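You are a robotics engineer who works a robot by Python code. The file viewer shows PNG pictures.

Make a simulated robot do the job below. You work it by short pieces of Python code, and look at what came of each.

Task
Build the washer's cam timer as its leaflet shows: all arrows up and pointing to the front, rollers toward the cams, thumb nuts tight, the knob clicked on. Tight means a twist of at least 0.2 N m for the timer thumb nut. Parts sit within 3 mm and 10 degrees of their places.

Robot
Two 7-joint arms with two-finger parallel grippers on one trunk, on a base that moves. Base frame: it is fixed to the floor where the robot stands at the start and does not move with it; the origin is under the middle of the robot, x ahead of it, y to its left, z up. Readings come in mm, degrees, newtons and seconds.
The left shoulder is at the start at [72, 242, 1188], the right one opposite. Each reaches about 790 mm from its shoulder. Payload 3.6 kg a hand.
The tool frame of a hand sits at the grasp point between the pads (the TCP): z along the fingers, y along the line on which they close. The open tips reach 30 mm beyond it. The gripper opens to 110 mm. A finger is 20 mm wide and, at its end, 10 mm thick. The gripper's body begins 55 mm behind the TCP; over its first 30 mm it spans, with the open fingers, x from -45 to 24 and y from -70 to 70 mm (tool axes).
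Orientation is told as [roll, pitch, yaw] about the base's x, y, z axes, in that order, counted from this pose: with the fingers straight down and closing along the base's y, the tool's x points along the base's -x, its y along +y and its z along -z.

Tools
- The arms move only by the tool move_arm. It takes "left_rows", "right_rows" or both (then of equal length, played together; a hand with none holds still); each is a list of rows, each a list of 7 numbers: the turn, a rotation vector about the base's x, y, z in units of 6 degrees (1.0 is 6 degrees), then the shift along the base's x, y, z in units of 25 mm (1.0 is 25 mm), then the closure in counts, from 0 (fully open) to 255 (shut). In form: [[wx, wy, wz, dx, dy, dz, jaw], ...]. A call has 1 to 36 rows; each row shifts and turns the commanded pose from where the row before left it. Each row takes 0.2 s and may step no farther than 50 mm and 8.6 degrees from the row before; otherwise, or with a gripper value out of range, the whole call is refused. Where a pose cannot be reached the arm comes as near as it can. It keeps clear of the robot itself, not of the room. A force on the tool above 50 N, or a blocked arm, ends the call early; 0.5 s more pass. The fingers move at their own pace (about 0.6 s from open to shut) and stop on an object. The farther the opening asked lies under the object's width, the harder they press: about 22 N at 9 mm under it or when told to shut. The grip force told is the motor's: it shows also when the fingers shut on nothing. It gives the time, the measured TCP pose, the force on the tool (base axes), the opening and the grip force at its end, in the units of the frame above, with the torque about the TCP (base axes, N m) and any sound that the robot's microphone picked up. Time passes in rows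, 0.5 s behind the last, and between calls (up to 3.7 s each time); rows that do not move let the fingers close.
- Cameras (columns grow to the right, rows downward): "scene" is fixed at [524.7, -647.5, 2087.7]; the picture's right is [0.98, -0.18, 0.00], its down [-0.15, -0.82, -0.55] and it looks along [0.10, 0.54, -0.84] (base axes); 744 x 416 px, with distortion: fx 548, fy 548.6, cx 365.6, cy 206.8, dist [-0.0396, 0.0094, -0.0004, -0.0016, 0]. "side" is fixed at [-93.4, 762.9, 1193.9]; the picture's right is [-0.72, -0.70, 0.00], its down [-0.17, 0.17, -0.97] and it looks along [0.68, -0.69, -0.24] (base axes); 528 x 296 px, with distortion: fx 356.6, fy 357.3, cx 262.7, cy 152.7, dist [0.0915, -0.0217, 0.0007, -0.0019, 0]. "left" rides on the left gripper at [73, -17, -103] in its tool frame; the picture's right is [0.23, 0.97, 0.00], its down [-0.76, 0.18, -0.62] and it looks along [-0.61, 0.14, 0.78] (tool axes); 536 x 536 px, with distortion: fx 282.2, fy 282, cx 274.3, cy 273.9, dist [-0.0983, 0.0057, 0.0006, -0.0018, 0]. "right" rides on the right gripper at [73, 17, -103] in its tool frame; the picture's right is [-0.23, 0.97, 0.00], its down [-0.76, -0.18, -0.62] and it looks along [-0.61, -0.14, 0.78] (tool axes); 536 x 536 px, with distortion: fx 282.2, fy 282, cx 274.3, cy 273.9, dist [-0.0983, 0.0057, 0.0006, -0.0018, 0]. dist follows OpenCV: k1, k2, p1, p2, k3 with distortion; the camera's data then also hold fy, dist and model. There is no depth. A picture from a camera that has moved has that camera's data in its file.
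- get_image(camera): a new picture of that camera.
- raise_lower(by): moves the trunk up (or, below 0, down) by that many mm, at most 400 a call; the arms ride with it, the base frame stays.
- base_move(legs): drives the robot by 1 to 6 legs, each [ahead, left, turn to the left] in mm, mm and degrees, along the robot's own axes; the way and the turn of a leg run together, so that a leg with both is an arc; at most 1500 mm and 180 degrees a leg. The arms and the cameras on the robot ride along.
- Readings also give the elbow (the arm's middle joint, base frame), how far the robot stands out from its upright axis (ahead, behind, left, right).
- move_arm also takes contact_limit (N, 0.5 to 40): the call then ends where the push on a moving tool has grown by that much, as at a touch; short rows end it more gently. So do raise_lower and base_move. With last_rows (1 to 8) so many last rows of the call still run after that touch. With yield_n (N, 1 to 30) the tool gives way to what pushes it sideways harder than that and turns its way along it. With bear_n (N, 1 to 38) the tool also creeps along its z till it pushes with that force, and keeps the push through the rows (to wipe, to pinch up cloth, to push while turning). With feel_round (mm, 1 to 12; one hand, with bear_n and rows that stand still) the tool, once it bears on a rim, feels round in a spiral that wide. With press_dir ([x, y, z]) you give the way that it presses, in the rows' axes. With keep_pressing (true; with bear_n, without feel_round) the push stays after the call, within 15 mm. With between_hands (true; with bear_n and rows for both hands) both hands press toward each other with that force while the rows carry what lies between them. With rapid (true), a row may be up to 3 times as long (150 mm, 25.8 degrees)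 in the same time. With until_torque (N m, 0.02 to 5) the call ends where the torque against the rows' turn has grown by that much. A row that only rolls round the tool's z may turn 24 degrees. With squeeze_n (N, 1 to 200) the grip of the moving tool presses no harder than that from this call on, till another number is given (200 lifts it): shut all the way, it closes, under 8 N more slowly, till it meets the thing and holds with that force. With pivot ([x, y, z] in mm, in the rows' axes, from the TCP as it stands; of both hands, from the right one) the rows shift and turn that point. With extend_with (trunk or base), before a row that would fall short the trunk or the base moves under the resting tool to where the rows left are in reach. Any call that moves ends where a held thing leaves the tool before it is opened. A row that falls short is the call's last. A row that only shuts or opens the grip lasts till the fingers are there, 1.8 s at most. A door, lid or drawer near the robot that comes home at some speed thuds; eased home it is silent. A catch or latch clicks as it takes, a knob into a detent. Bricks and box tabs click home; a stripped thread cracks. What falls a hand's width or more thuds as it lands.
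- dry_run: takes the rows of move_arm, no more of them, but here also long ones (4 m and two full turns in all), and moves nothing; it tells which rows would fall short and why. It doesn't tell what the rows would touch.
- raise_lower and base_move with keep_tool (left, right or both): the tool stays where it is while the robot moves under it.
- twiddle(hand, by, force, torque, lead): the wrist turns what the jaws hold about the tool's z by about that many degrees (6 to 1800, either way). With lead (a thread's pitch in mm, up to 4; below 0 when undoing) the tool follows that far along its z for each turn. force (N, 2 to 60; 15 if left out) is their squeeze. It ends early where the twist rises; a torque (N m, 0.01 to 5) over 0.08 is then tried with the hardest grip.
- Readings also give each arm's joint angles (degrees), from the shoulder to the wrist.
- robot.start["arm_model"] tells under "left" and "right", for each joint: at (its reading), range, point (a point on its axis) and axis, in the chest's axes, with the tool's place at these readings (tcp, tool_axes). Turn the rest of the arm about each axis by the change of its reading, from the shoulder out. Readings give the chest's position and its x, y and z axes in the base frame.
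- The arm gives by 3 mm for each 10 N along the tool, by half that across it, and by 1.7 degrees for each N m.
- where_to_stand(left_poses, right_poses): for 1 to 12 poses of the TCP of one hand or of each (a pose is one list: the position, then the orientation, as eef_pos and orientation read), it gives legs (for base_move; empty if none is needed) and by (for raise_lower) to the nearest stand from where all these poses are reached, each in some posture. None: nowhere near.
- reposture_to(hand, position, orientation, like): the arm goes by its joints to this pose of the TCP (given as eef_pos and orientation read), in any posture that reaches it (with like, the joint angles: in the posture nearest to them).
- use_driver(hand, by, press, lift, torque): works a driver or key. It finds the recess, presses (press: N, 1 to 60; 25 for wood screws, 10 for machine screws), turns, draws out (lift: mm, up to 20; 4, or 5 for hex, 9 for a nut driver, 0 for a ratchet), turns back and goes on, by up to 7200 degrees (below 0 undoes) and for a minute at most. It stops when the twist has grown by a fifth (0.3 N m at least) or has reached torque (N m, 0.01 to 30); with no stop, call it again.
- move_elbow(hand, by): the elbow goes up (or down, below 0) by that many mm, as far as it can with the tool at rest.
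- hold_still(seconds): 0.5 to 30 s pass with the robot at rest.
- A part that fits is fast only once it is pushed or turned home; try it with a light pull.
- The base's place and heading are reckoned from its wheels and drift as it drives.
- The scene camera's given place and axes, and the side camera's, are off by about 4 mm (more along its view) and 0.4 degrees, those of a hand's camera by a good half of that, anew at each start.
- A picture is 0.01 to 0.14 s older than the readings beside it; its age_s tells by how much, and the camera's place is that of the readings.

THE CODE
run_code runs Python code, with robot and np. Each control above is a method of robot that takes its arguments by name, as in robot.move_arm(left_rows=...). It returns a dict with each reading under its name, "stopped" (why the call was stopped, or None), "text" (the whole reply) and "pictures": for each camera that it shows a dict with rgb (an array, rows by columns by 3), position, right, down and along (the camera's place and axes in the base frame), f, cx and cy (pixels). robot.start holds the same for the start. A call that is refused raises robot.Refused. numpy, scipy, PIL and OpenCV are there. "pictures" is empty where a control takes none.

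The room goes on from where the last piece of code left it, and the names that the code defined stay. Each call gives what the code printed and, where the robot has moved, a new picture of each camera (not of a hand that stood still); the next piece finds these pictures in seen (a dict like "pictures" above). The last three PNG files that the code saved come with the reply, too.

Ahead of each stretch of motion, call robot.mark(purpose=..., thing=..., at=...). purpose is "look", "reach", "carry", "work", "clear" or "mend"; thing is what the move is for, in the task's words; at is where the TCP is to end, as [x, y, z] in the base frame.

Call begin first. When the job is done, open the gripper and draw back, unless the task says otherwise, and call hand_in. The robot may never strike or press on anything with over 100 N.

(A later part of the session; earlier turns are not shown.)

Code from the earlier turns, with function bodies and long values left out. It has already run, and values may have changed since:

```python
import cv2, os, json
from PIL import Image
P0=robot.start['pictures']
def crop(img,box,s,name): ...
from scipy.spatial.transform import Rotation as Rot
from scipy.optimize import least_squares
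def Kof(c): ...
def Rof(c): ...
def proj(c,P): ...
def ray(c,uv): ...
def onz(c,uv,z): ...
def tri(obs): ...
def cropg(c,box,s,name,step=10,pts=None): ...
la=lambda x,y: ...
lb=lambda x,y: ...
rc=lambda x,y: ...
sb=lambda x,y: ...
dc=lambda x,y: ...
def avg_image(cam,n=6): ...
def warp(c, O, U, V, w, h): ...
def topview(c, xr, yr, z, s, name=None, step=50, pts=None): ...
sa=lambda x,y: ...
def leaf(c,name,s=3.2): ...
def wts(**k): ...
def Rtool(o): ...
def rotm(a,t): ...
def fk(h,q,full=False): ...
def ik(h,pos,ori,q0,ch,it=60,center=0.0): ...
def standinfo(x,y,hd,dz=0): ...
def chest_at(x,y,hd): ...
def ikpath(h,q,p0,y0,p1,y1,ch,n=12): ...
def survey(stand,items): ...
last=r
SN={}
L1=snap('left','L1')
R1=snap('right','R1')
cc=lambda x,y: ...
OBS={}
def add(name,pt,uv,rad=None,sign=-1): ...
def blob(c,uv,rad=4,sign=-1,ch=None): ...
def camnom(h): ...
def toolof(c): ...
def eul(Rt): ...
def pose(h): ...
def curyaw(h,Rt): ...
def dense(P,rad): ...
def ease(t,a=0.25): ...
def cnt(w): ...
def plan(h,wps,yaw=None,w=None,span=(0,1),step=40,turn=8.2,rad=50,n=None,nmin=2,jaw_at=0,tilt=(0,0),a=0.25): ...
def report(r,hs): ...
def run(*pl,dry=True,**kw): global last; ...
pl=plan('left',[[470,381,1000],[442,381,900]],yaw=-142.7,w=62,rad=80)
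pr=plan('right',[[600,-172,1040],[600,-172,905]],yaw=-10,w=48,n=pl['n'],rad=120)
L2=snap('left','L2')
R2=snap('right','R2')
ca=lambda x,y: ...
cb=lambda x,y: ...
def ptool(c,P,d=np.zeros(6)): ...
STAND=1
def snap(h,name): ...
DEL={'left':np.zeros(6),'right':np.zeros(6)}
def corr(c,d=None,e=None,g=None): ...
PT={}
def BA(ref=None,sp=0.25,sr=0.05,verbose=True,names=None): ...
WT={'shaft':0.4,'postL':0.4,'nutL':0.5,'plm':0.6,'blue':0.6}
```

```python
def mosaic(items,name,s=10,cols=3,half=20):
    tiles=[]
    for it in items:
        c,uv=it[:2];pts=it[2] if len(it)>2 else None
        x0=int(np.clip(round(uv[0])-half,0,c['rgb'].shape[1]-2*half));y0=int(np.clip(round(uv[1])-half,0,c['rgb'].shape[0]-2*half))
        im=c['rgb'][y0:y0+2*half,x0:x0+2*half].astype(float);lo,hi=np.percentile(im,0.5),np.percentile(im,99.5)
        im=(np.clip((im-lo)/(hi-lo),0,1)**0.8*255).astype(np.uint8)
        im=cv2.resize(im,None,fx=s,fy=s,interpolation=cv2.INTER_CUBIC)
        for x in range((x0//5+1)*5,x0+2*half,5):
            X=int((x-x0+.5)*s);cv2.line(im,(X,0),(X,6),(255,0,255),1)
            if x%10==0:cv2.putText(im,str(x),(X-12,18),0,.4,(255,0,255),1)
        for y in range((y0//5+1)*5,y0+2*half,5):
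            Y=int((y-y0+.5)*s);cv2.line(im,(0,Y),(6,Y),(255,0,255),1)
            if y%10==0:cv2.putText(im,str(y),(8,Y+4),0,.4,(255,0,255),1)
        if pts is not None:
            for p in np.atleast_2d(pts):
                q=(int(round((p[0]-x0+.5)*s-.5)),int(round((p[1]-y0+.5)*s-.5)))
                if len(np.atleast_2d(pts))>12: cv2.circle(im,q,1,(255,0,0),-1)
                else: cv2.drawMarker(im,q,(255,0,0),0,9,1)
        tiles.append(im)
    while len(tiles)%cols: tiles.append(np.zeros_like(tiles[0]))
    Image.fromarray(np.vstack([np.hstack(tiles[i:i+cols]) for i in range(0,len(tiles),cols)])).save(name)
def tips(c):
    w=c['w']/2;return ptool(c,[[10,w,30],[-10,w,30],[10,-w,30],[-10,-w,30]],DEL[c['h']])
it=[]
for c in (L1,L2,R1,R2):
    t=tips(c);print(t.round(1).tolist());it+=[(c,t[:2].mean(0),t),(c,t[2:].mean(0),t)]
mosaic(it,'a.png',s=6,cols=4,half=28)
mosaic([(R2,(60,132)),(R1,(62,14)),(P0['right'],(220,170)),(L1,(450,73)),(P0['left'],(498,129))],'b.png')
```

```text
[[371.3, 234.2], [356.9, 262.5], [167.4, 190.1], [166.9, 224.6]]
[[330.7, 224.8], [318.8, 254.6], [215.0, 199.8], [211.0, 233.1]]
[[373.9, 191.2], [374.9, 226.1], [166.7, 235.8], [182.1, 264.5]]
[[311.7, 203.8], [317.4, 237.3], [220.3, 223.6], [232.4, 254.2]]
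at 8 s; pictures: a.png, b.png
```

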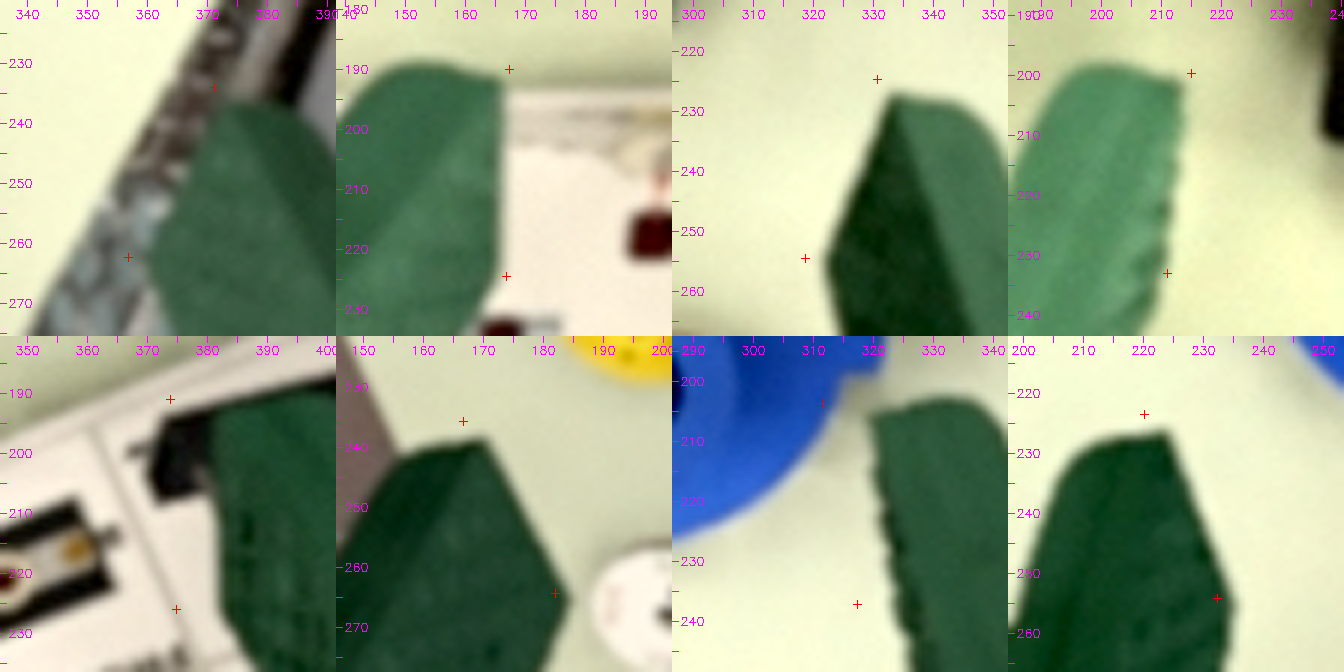

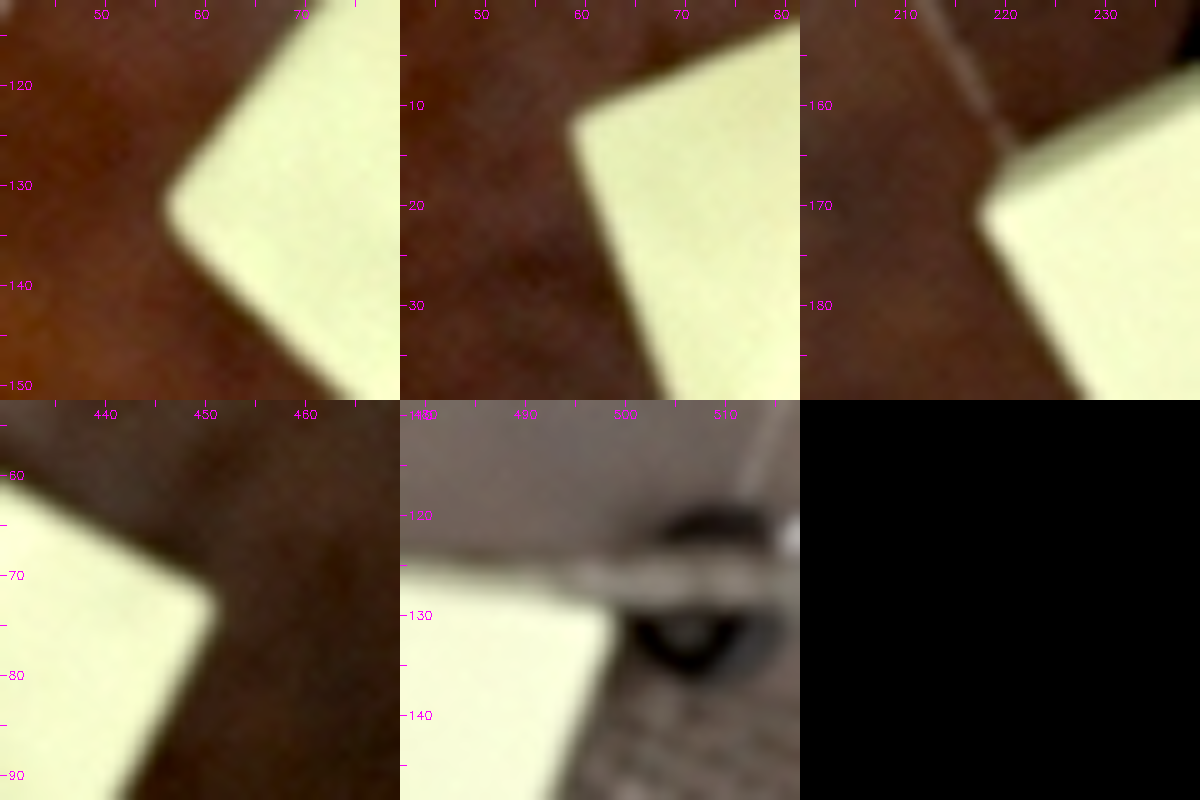

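```python
FING=[('left',110.1,1,1,(372.8,235.8)),('left',110.1,-1,1,(359.8,262.0)),('left',110.1,1,-1,(166.3,191.3)),
('left',62,1,1,(333.2,226.6)),('left',62,-1,1,(322,254.8)),('left',62,1,-1,(213.8,201.0)),
('right',110.3,1,1,(381.2,193.8)),('right',110.3,1,-1,(170.3,238.3)),('right',110.3,-1,-1,(184.7,265.3)),
('right',48.2,1,1,(319.5,205.6)),('right',48.2,1,-1,(224.2,226.3)),('right',48.2,-1,-1,(235.5,255))]
add('R2','tcR',(55.8,132.2));add('R1','tcR',(58.4,11.5));add('R0','tcR',(216.9,170.6));add('L1','tcL',(451.8,72.4));add('L0','tcL',(499.6,129.2))
WT.update({'tcR':0.4,'tcL':0.4})
FG=np.array([9.3,1.3,30.])
def BA(ref=None,sp=0.15,sr=0.03,verbose=True,names=None):
    global FG
    ref=STAND if ref is None else ref
    obs={k:v for k,v in OBS.items() if names is None or k[0] in names}
    cntp={}
    for n,p in obs: cntp.setdefault(p,[]).append(n)
    pts=[p for p in cntp if len(cntp[p])>=2]
    ims=sorted({n for n,p in obs if p in pts}); stands=sorted({SN[n]['stand'] for n in ims}-{ref})
    X0=np.array([PT[p] if p in PT else tri([(corr(SN[n]),obs[(n,p)]) for n in cntp[p]])[0] for p in pts])
    ni,ns=len(ims),len(stands)
    per={n:[(i,obs[(n,p)]) for i,p in enumerate(pts) if (n,p) in obs] for n in ims}
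    groups=[[i for i,p in enumerate(pts) if len(p)==3 and p[0]==k and p[1].isdigit()] for k in 'WS']
    pairs=[(pts.index(p),pts.index(p[:-1]+'b')) for p in pts if len(p)==3 and p[1].isdigit() and p[2]=='a' and p[:-1]+'b' in pts]
    if 'rodF' in pts and 'rodB' in pts: pairs.append((pts.index('rodF'),pts.index('rodB')))
    def unpack(x):
        return {'left':x[:6],'right':x[6:12]},x[12:12+6*ni].reshape(-1,6),x[12+6*ni:12+6*ni+6*ns].reshape(-1,6),x[12+6*ni+6*ns:-3].reshape(-1,3),x[-3:]
    cache={}
    def res(x,detail=False):
        d,E,G,X,fg=unpack(x);r=[];det={}
        for j,n in enumerate(ims):
            c=SN[n];g=G[stands.index(c['stand'])] if c['stand']!=ref else None
            Xi=X[[i for i,_ in per[n]]]
            key=(n,d[c['h']].tobytes(),E[j].tobytes(),None if g is None else g.tobytes(),Xi.tobytes())
            if key not in cache:
                if len(cache)>20000: cache.clear()
                cache[key]=proj(corr(c,d[c['h']],E[j],g),Xi)-np.array([u for _,u in per[n]])
            e=cache[key];det[n]=e
            wt=np.array([WT.get((n,pts[i]),WT.get(pts[i],1)) for i,_ in per[n]])
            r.append((e*wt[:,None]).ravel()/0.2)
        fe=[]
        for h in ('left','right'):
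            Fh=[f for f in FING if f[0]==h]
            fe.append(ptool(SN['L1' if h=='left' else 'R1'],[[sx*fg[0],sy*(w/2+fg[1]),fg[2]] for _,w,sx,sy,_ in Fh],d[h])-np.array([f[4] for f in Fh]))
        fe=np.vstack(fe);det['fing']=fe
        if detail: return det
        r.append(fe.ravel()/0.45);r.append((fg-[9.5,1,30])/[1,1.5,0.3])
        r.append((E/np.array([sp]*3+[sr]*3)).ravel())
        r.append((G/np.array([10,10,0.7,0.08,0.08,1])).ravel())
        for h in d: r.append(d[h]/np.array([1.5,1.5,1.5,.2,.2,.2]))
        for gI in groups:
            if len(gI)>1: r.append((X[gI,2]-X[gI,2].mean())/0.15)
        for a,b in pairs: r.append([(np.linalg.norm(X[a]-X[b])-24)/0.2,(X[a,2]-X[b,2])/0.1])
        return np.concatenate(r)
    x0=np.r_[DEL['left'],DEL['right'],np.zeros(6*ni+6*ns),X0.ravel(),FG]
    s=least_squares(res,x0,loss='soft_l1',f_scale=2,x_scale='jac',max_nfev=30)
    d,E,G,X,FG=unpack(s.x);cov=np.linalg.pinv(s.jac.T@s.jac);sd=unpack(np.sqrt(np.diag(cov)))
    for h in d: DEL[h]=d[h].copy()
    for i,p in enumerate(pts): PT[p]=X[i].copy()
    for j,n in enumerate(ims): SN[n]['E']=E[j].copy()
    if verbose:
        for h in d: print(h,d[h].round(2),'+-',sd[0][h].round(2))
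        det=res(s.x,True)
        print('drift',G.round(2),'finger',FG.round(2),np.sqrt((det['fing']**2).mean()).round(2))
        for j,n in enumerate(ims): print(n,'E',E[j].round(2),'rms',np.sqrt((det[n]**2).mean()).round(2),[(pts[i],e.round(1).tolist()) for (i,_),e in zip(per[n],det[n]) if np.abs(e).max()>0.6])
        print('; '.join('%s %s'%(p,X[i].round(2).tolist()) for i,p in enumerate(pts) if verbose is True or p in verbose))
BA()
```

```text
left [ 0.82  1.56 -1.37  0.01  0.08 -0.01] +- [0.4  0.22 0.48 0.05 0.07 0.05]
right [ 0.29  0.02  1.82 -0.1   0.01  0.31] +- [0.32 0.2  0.51 0.05 0.05 0.05]
drift [[-1.52  2.69  0.9  -0.06 -0.03  0.26]] finger [ 9.37  0.99 29.99] 0.29
L0 E [-0.02  0.04  0.09  0.   -0.01 -0.  ] rms 0.12 []
L1 E [-0.05 -0.03  0.01 -0.01  0.01 -0.  ] rms 0.11 []
L2 E [ 0.05 -0.21 -0.08 -0.01 -0.    0.  ] rms 0.08 []
R0 E [ 0.02 -0.03 -0.05 -0.03 -0.    0.  ] rms 0.14 []
R1 E [ 0.06  0.13  0.32  0.05  0.   -0.03] rms 0.12 []
R2 E [-0.07  0.09 -0.23 -0.01  0.01  0.01] rms 0.1 []
rodF [572.59, 146.78, 958.93]; rodB [596.13, 151.68, 958.95]; W4a [582.34, 375.91, 831.96]; W4b [559.61, 383.44, 831.96]; W5a [534.63, 460.76, 832.0]; W5b [515.47, 475.28, 832.0]; W3a [448.07, 372.86, 832.02]; W3b [433.43, 391.97, 832.03]; S3a [416.24, 285.96, 828.43]; S3b [407.51, 308.32, 828.43]; W1a [438.48, 226.3, 832.04]; W1b [461.2, 233.96, 832.05]; nutL [505.16, 398.71, 834.07]; S1a [515.16, -213.15, 828.4]; S1b [539.0, -211.38, 828.4]; W2a [704.95, -175.1, 832.01]; W2b [728.02, -181.78, 832.02]; S4a [739.82, -42.96, 828.48]; S4b [749.43, -20.99, 828.48]; plm [567.72, -65.52, 838.13]; plb [674.92, -14.01, 838.92]; blue [598.97, -169.09, 837.33]; shaft [571.92, 209.66, 990.63]; postL [556.73, 278.41, 978.92]; S2a [458.94, 133.37, 828.43]; S2b [458.49, 157.37, 828.43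]; pla [504.44, -96.17, 837.31]; tcR [502.07, -285.68, 816.64]; tcL [319.13, 577.24, 816.24]
at 8 s; pictures: none, as the robot has not moved
```

```python
def cam(n):
    c=SN[n] if isinstance(n,str) else n
    return corr(c)
def vh(c,top,ztop,bot):
    p=onz(c,top,ztop); zs=np.arange(800,ztop,0.05)
    e=np.linalg.norm(proj(c,np.c_[np.full(len(zs),p[0]),np.full(len(zs),p[1]),zs])-bot,axis=1); return zs[e.argmin()].round(2),e.min().round(2)
c=cam('L2')
print('table from W4',vh(c,(431.2,96.8),832,(420.4,93.5)))
ca=lambda x,y:(x/4-.5+100,y/4-.5)
for nm,uv in [('cornerA',ca(548,843)),('cornerB',ca(775,890)),('cornerC',ca(818,742)),('roller',ca(713,634))]: print(nm,(onz(c,uv,832)-(PT['W3a']+PT['W3b'])/2).round(1))
print(vh(c,ca(818,745),832,ca(807,713)))
topview(c,(410,480),(345,415),832,10,'a.png',step=10)
c=cam('R2')
topview(c,(565,635),(-205,-135),826,10,'b.png',step=10)
topview(c,(565,635),(-205,-135),840,10,'c.png',step=10)
```

```text
table from W4 (np.float64(817.55), np.float64(0.33))
cornerA [-22.5   7.4  -0. ]
cornerB [  1.1 -23.7  -0. ]
cornerC [22.3 -7.1 -0. ]
roller [20.3 16.3 -0. ]
(np.float64(817.15), np.float64(0.93))
at 8 s; pictures: a.png, b.png, c.png
```

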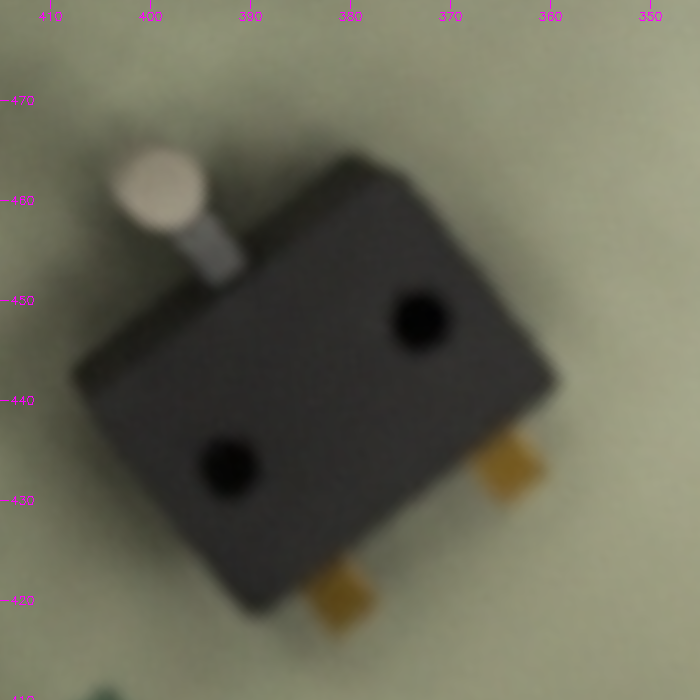

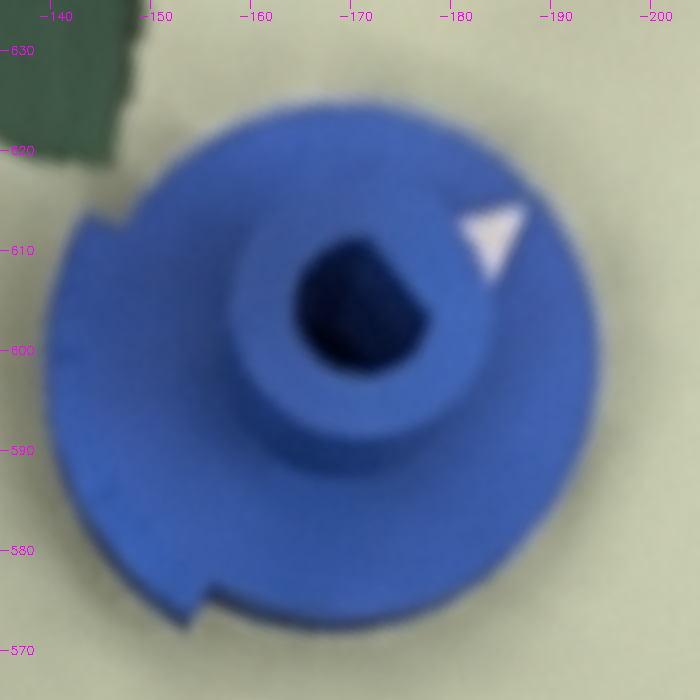

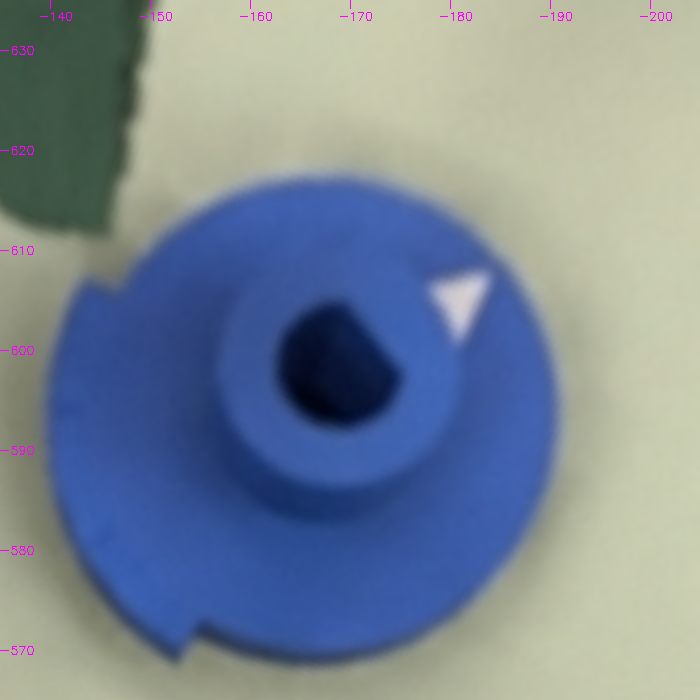

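```python
def still(h,w,n=1): return [[0,0,0,0,0,0,cnt(w)] for _ in range(n)]
def pair(k):
    a,b=PT[k+'a'],PT[k+'b'];return (a+b)/2,np.degrees(np.arctan2(*(b-a)[[1,0]]))
m,an=pair('W3');print(m,an)
robot.mark(purpose='reach',thing='first switch',at=[m[0],m[1],852])
p=plan('left',[[m[0],m[1],880],[m[0],m[1],852]],yaw=an-270,step=14,rad=15,span=(0,0.6))
p['rows']+=still('left',62)+still('left',28)
print(len(p['rows']))
run(p)
L3=snap('left','L3');cropg(L3,(170,140,370,320),6,'a.png')
```

```text
[440.75012705 382.41261425 832.02701022] 127.44838694543706
7
t 9.9 stopped: stopped in row 7 (left hand): the force on the tool passed its limit at 68 N (the readings are from after the stop); the commanded pose is now the measured one
["left joints allow a turn about the tool's z of: [120.0, -220.0]", 'stops so far: 1, the hardest at 68 N', 'stopped in row 7 (left hand): the force on the tool passed its limit at 68 N (the readings are from after the stop); the commanded pose is now the measured one']
left cam-pose [445.09 380.46 861.53] [   1.45    0.34 -142.44] read [443.1, 378.2, 861.3] F [-0.7, 0.4, 0.1] M [0.0, 0.04, -0.01] w 27.8 g 0.0 q [49.8, 56.5, -65.5, 131.8, 95.9, -112.1, -53.1] elb [243.4, 594.4, 1049.1]
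at 10 s; hardest force stop 68 N; pictures: scene, left, side, a.png
```

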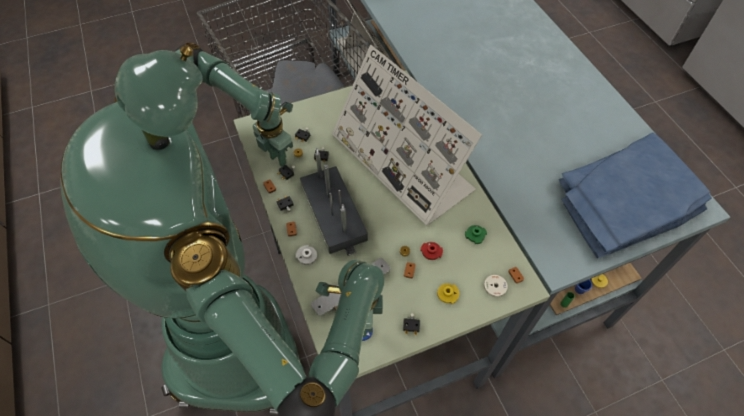

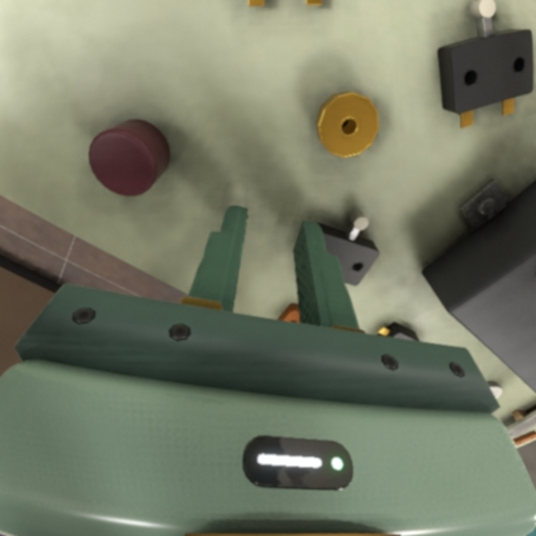

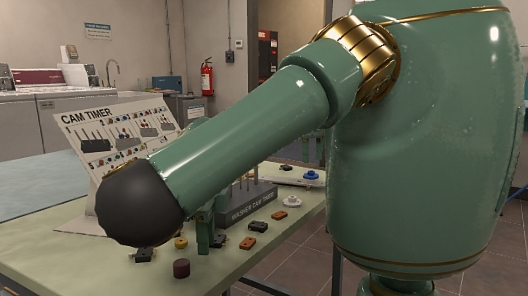

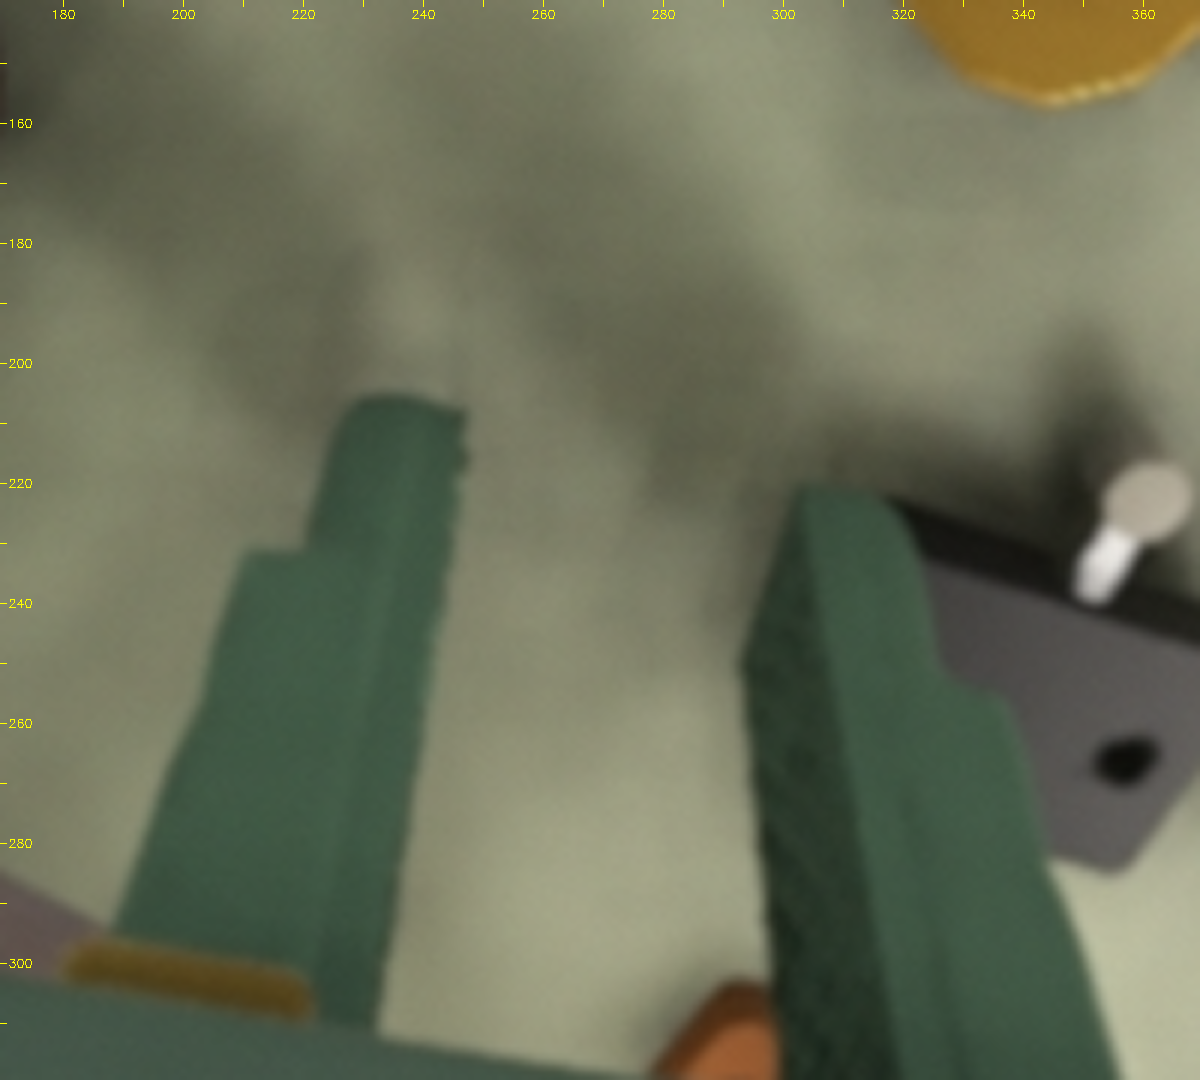

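```python
print(last['text'])
print(tips(L3).round(1))
cropg(L3,(290,200,400,300),10,'a.png')
cropg(L3,(420,0,536,140),8,'b.png')
c=cam('L3');print(onz(c,(356.7,266.3),832),onz(c,(360.5,223),830))
topview(c,(400,560),(280,440),832,6,'c.png',step=10)
```

```text
time: 9.9
left_eef_pos: [443.1, 378.2, 861.3]
left_orientation: [1.4, 0.3, -142.4]
left_ft_force: [-0.7, 0.4, 0.1]
left_mean force: [-0.01, 0.39, 26.67]
left_moment: [0.0, 0.04, -0.01]
left_width: 27.8
left_grasp_force: 0.0
left_joint angles: [49.8, 56.5, -65.5, 131.8, 95.9, -112.1, -53.1]
left_elbow: [243.4, 594.4, 1049.1]
right_eef_pos: [598.9, -170.0, 905.7]
right_orientation: [0.0, -0.1, -10.3]
right_ft_force: [0.0, -0.7, -0.2]
right_mean force: [0.12, 0.3, -0.56]
right_moment: [0.03, 0.01, -0.03]
right_width: 48.2
right_grasp_force: 0.1
right_joint angles: [104.7, 81.7, -117.1, 132.0, -129.5, 88.1, -127.6]
right_elbow: [469.3, -413.5, 1180.9]
left joints allow a turn about the tool's z of: [120.0, -220.0]
trunk travel left (down, up): [-304.0, 460.0]
robot x, y, heading: [177.8, 70.3, 16.2]
stands out: [428.0, 314.0, 557.0, 616.0]
chest position: [229.0, 83.2, 1190.8]
chest axes: [[0.9505, 0.2749, -0.1451], [-0.2777, 0.9607, 0.0004], [0.1395, 0.0399, 0.9894]]
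stops so far: 1, the hardest at 68 N
stopped in row 7 (left hand): the force on the tool passed its limit at 68 N (the readings are from after the stop); the commanded pose is now the measured one
[[301.  218.3]
 [291.  249.2]
 [248.9 207.2]
 [242.6 239.6]]
[469.31192372 327.55440422 832.        ] [485.33016129 350.9223823  830.        ]
at 10 s; pictures: a.png, b.png, c.png
```

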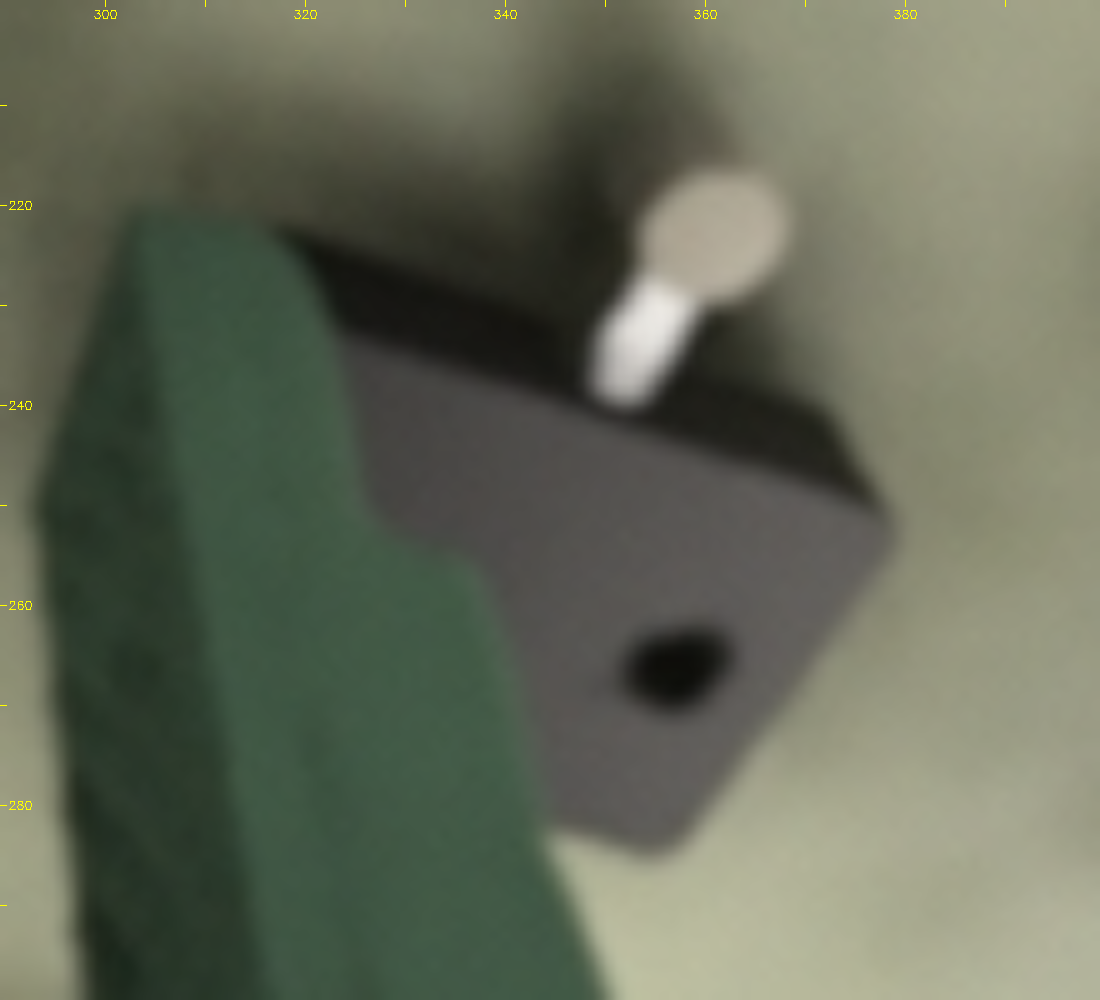

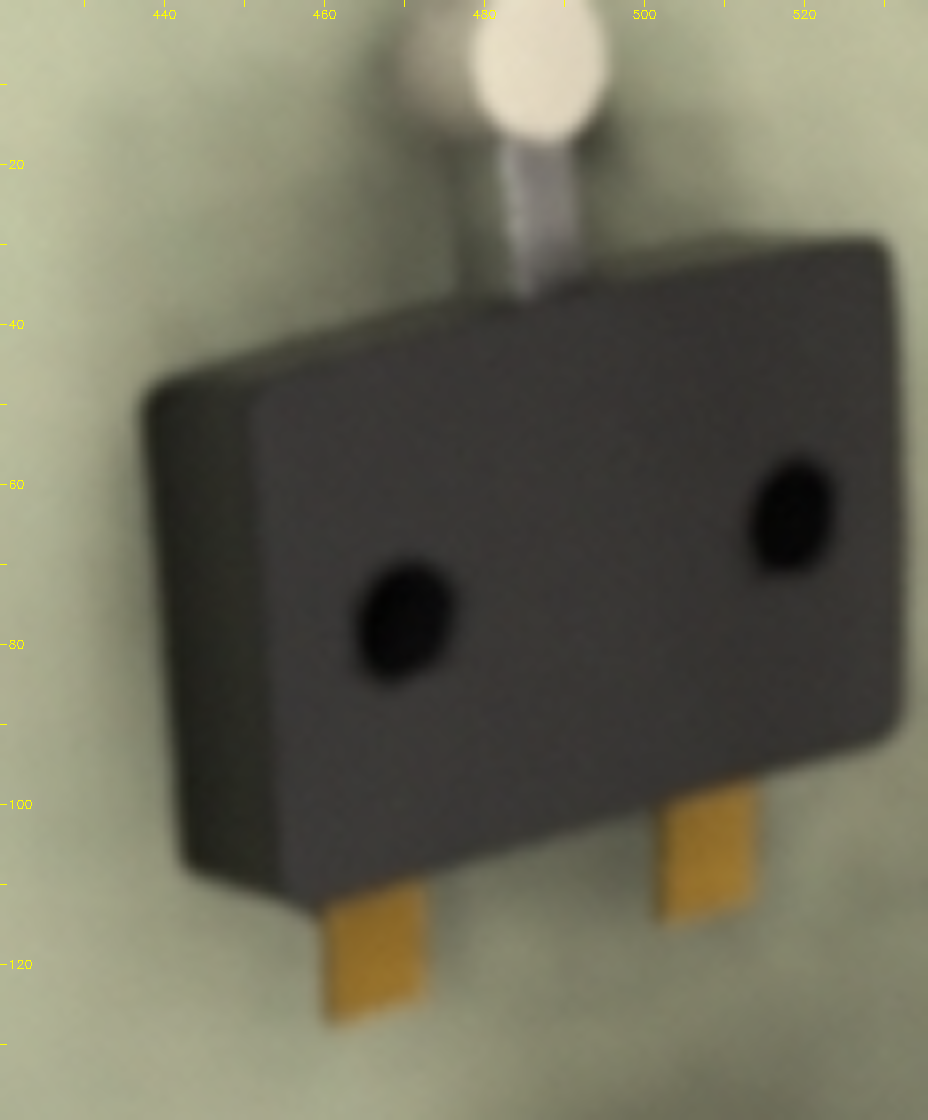

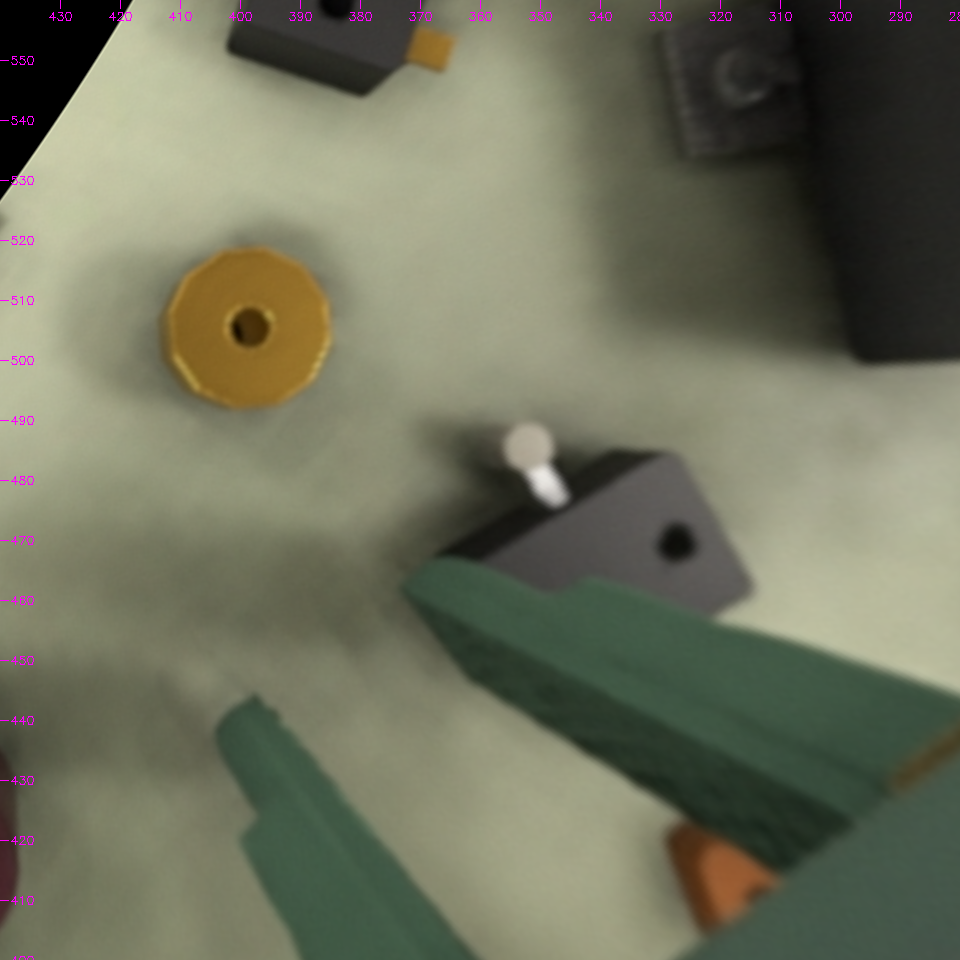

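```python
c=cam('L3')
print('table from W4',vh(c,(456,112.5),832,(442.5,107.8)),vh(c,(451.5,49.5),832,(437.5,48.5)))
add('L3','W4b',(469.8,77),10);add('L3','W4a',(518,63.7),10);add('L3','nutL',(349,125.5))
robot.mark(purpose='mend',thing='first switch',at=[463.5,338,885])
p=plan('left',[[445,380,888],[463.5,338,885]],yaw=-150.5,w=58,jaw_at=0.5,step=18,rad=15,span=(0.3,1))
run(p)
L4=snap('left','L4');cropg(L4,(170,140,370,320),6,'a.png')
```

```text
table from W4 (np.float64(819.7), np.float64(0.41)) (np.float64(820.2), np.float64(1.14))
t 11.5 stopped: None
["left joints allow a turn about the tool's z of: [130.0, -220.0]", 'stops so far: 1, the hardest at 68 N']
left cam-pose [461.14 338.03 884.32] [ 6.0000e-02 -8.0000e-02 -1.5032e+02] read [461.4, 336.7, 883.8] F [0.2, 0.0, 0.1] M [-0.03, 0.01, -0.02] w 57.4 g 0.1 q [58.6, 47.2, -70.6, 131.0, 104.7, -121.5, -47.3] elb [298.3, 573.9, 1045.0]
at 11 s; pictures: scene, left, side, a.png
```

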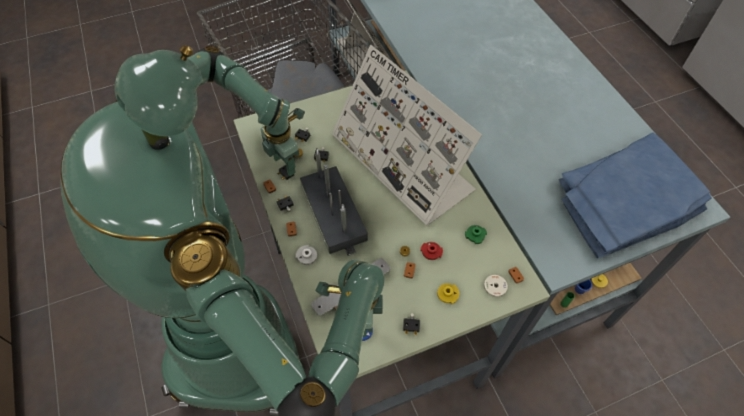

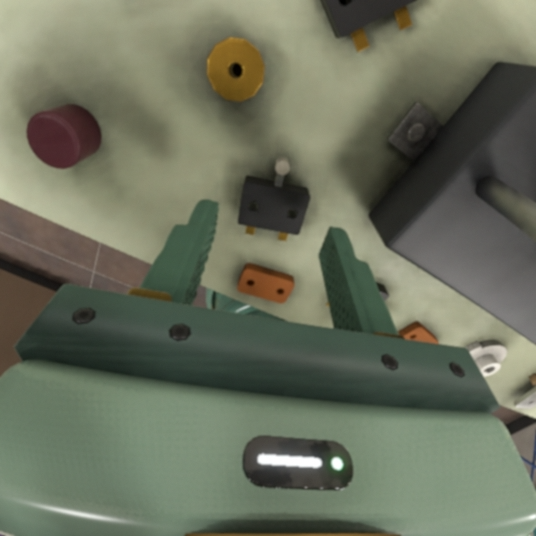

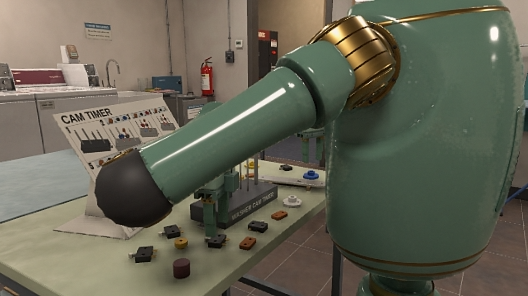

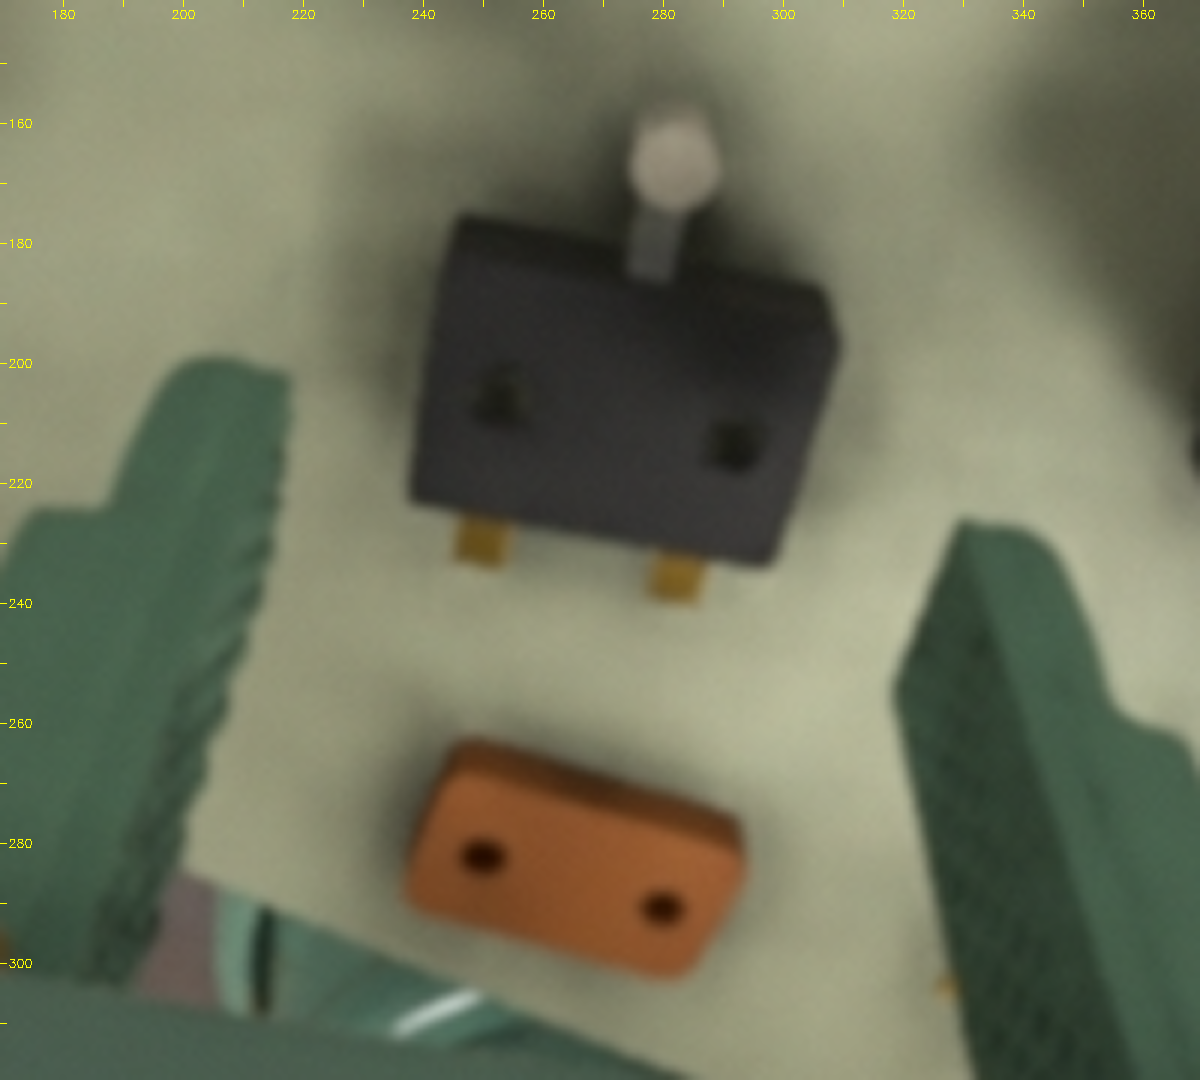

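```python
add('L4','S3b',(249.8,282),6);add('L4','S3a',(279.8,290.5),6);add('L4','nutL',(236,70.5))
c=cam('L4');print(onz(c,OBS[('L4','S3a')],828.4),PT['S3a'],onz(c,OBS[('L4','S3b')],828.4),PT['S3b'])
a=onz(c,blob(c,(291.5,213.5),7),832);b=onz(c,blob(c,(252.7,205.7),7),832)
k1=onz(c,(237.3,222.8),832);k2=onz(c,(298,233.7),832)
m=(a+b)/2;an=np.degrees(np.arctan2(*(b-a)[[1,0]]));an2=np.degrees(np.arctan2(*(k1-k2)[[1,0]]));print(a,b,m,an,an2,np.linalg.norm(a-b))
an=(an+an2)/2
robot.mark(purpose='reach',thing='first switch',at=[m[0],m[1],853])
p=plan('left',[[m[0],m[1],872],[m[0],m[1],853]],yaw=an-270,step=5,rad=10,span=(0,0.5))
t0=last['time'];run(p,contact_limit=4);print(p['n'],last['time']-t0)
L5=snap('left','L5');cropg(L5,(170,140,370,320),6,'a.png')
```

```text
[415.22454041 287.16098942 828.4       ] [416.23529577 285.96430283 828.43357133] [406.25662183 309.28173143 828.4       ] [407.51130696 308.32438812 828.43239304]
[468.45779249 327.71826619 832.        ] [455.45972532 348.07853738 832.        ] [461.9587589  337.89840178 832.        ] 122.55430091534366 121.23692815925116 24.15554579971631
t 13.6 stopped: None
["left joints allow a turn about the tool's z of: [120.0, -220.0]", 'stops so far: 1, the hardest at 68 N']
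left cam-pose [464.27 337.82 853.43] [ 2.0000e-02 -1.0000e-01 -1.4857e+02] read [463.0, 338.8, 852.9] F [0.3, 0.4, 0.7] M [0.03, 0.02, 0.03] w 57.4 g 0.0 q [53.8, 46.4, -70.7, 127.7, 97.5, -118.1, -50.4] elb [291.7, 566.5, 1029.4]
9 2.0999999999999996
at 14 s; pictures: scene, left, side, a.png
```

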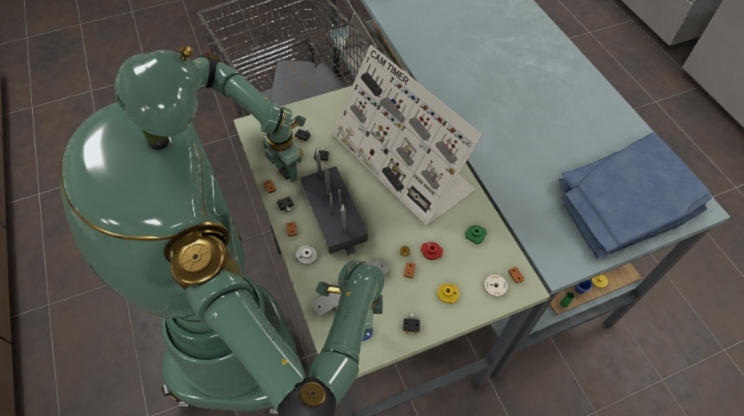

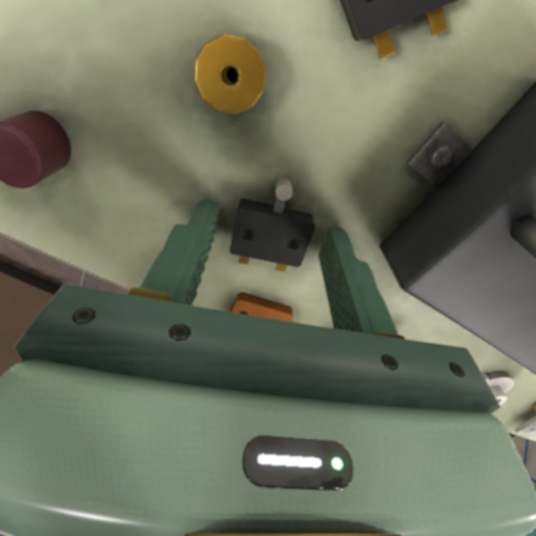

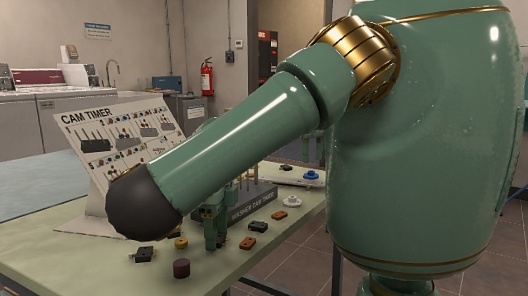

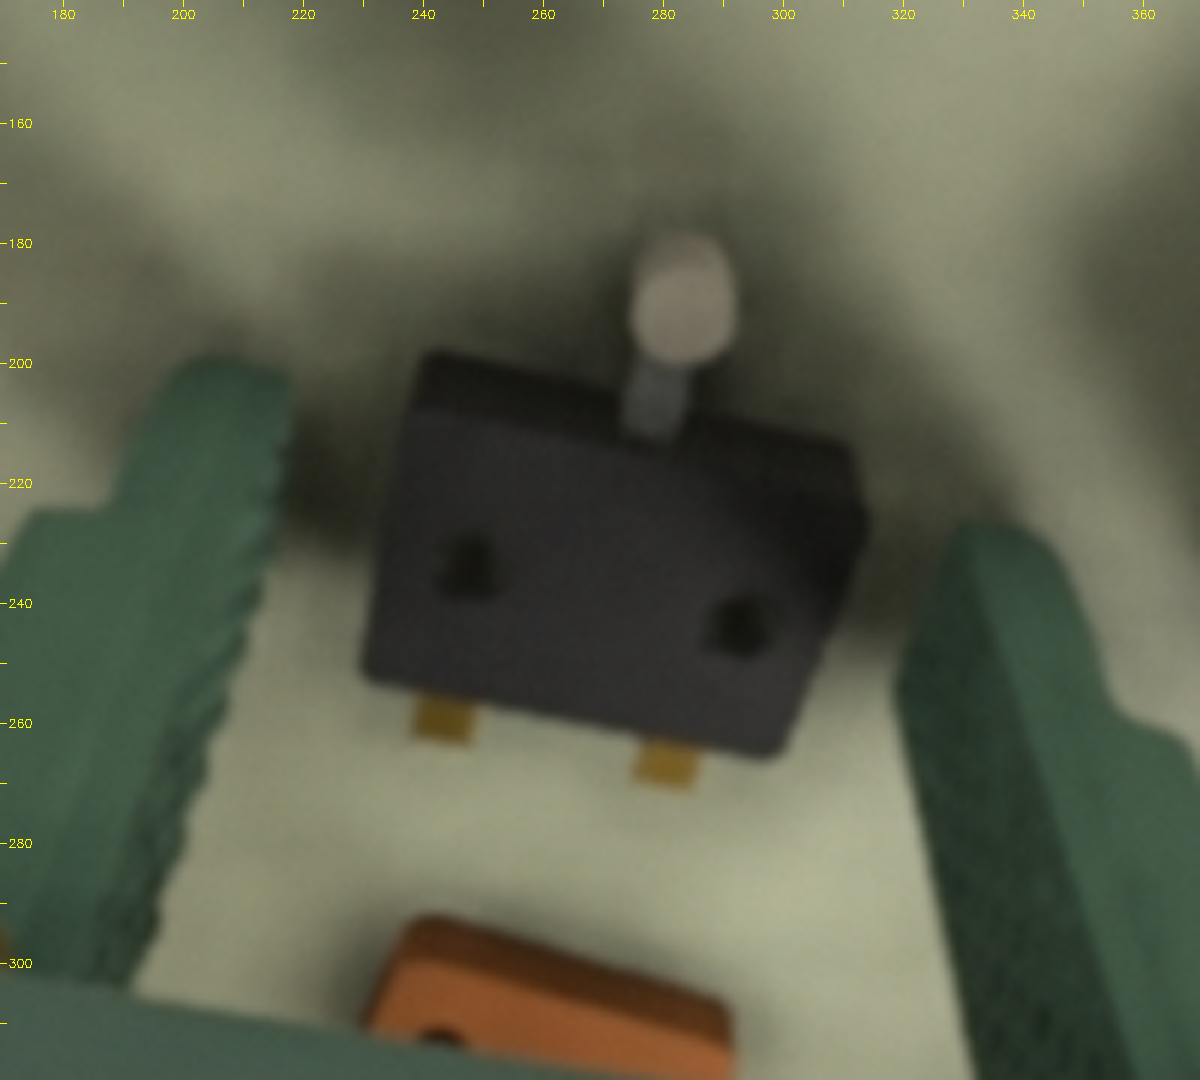

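```python
def ringfit(c,ctr,z,r0,dr=2.0,n=48,mask=None,feat=None,show=False):
    """fit a circle of radius about r0 in plane z by edge search"""
    img=c['rgb'].astype(np.float32); ctr=np.array(ctr[:2],float)
    for it in range(3):
        th=np.linspace(0,2*np.pi,n,endpoint=False)
        if mask is not None: th=th[mask(np.degrees(th))]
        rs=np.arange(r0-dr,r0+dr+1e-6,0.05)
        P=np.stack([ctr[0]+np.outer(np.cos(th),rs),ctr[1]+np.outer(np.sin(th),rs),np.full((len(th),len(rs)),z)],-1)
        uv=proj(c,P.reshape(-1,3)).reshape(len(th),len(rs),2).astype(np.float32)
        v=cv2.remap(img,uv[...,0],uv[...,1],cv2.INTER_CUBIC)
        from scipy.ndimage import gaussian_filter1d
        g=np.linalg.norm(gaussian_filter1d(v,5,axis=1,order=1),axis=2) if feat is None else gaussian_filter1d(feat(v),5,axis=1,order=1)
        k=g.argmax(1);E=P[np.arange(len(th)),k,:2];w=g.max(1);w=np.sqrt(np.clip(w/np.median(w),0.01,1))
        s=least_squares(lambda p:w*(np.linalg.norm(E-p[:2],axis=1)-p[2]),[*ctr,r0],loss='cauchy',f_scale=0.15).x
        ctr=s[:2];r0=s[2];dr=max(dr*0.7,1.0)
    return s,np.median(np.abs(np.linalg.norm(E-s[:2],axis=1)-s[2])),proj(c,np.c_[E,np.full(len(E),z)])
for n in ('L1','L2','L3','L4','L5'):
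    s,e,_=ringfit(cam(n),PT['nutL'],834,13.3,3);c=SN[n]
    T,_=fk('left',c['q']);p,_=toolof(c)
    print(n,s.round(2),round(e,2),'read-cam',(c['tcp']-p).round(2),'fk-cam',(c['chest'][0]+c['chest'][1]@T-p).round(2),c['chest'][0])
print(last['robot x, y, heading'])
```

```text
L1 [505.75 398.29  12.81] 0.42 read-cam [-1.11 -2.6  -0.  ] fk-cam [-0.82 -1.02 -1.14] [ 229.5   85.1 1189.5]
L2 [504.92 399.27  12.94] 0.19 read-cam [-1.14 -1.78 -0.53] fk-cam [-0.97 -1.   -1.61] [ 229.8   85.1 1189. ]
L3 [505.12 399.22  13.23] 0.18 read-cam [-1.99 -2.26 -0.23] fk-cam [-1.71 -2.06  0.84] [ 229.    83.2 1190.8]
L4 [503.66 399.42  13.18] 0.13 read-cam [ 0.26 -1.33 -0.52] fk-cam [-0.22 -2.61  1.63] [ 228.9   83.5 1191.1]
L5 [505.08 398.61  13.2 ] 0.12 read-cam [-1.27  0.98 -0.53] fk-cam [-1.35 -1.41  1.35] [ 228.9   83.4 1191.1]
[177.8, 70.2, 16.2]
at 14 s; pictures: none, as the robot has not moved
```

```python
def grip(h,w,**kw):
    return run(dict(h=h,rows=still(h,w)),dry=False,**kw)
grip('left',28)
L6=snap('left','L6');cropg(L6,(170,140,370,320),6,'a.png')
```

```text
t 14.1 stopped: None
["left joints allow a turn about the tool's z of: [120.0, -220.0]", 'stops so far: 1, the hardest at 68 N']
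left cam-pose [464.61 337.79 853.07] [ 2.0000e-02 -1.3000e-01 -1.4858e+02] read [463.3, 338.9, 852.6] F [-1.0, -0.7, 0.2] M [0.0, -0.02, -0.02] w 39.3 g 22.2 q [53.7, 46.3, -70.7, 127.6, 97.5, -118.0, -50.5] elb [291.7, 566.5, 1029.4]
at 14 s; pictures: scene, left, side, a.png
```

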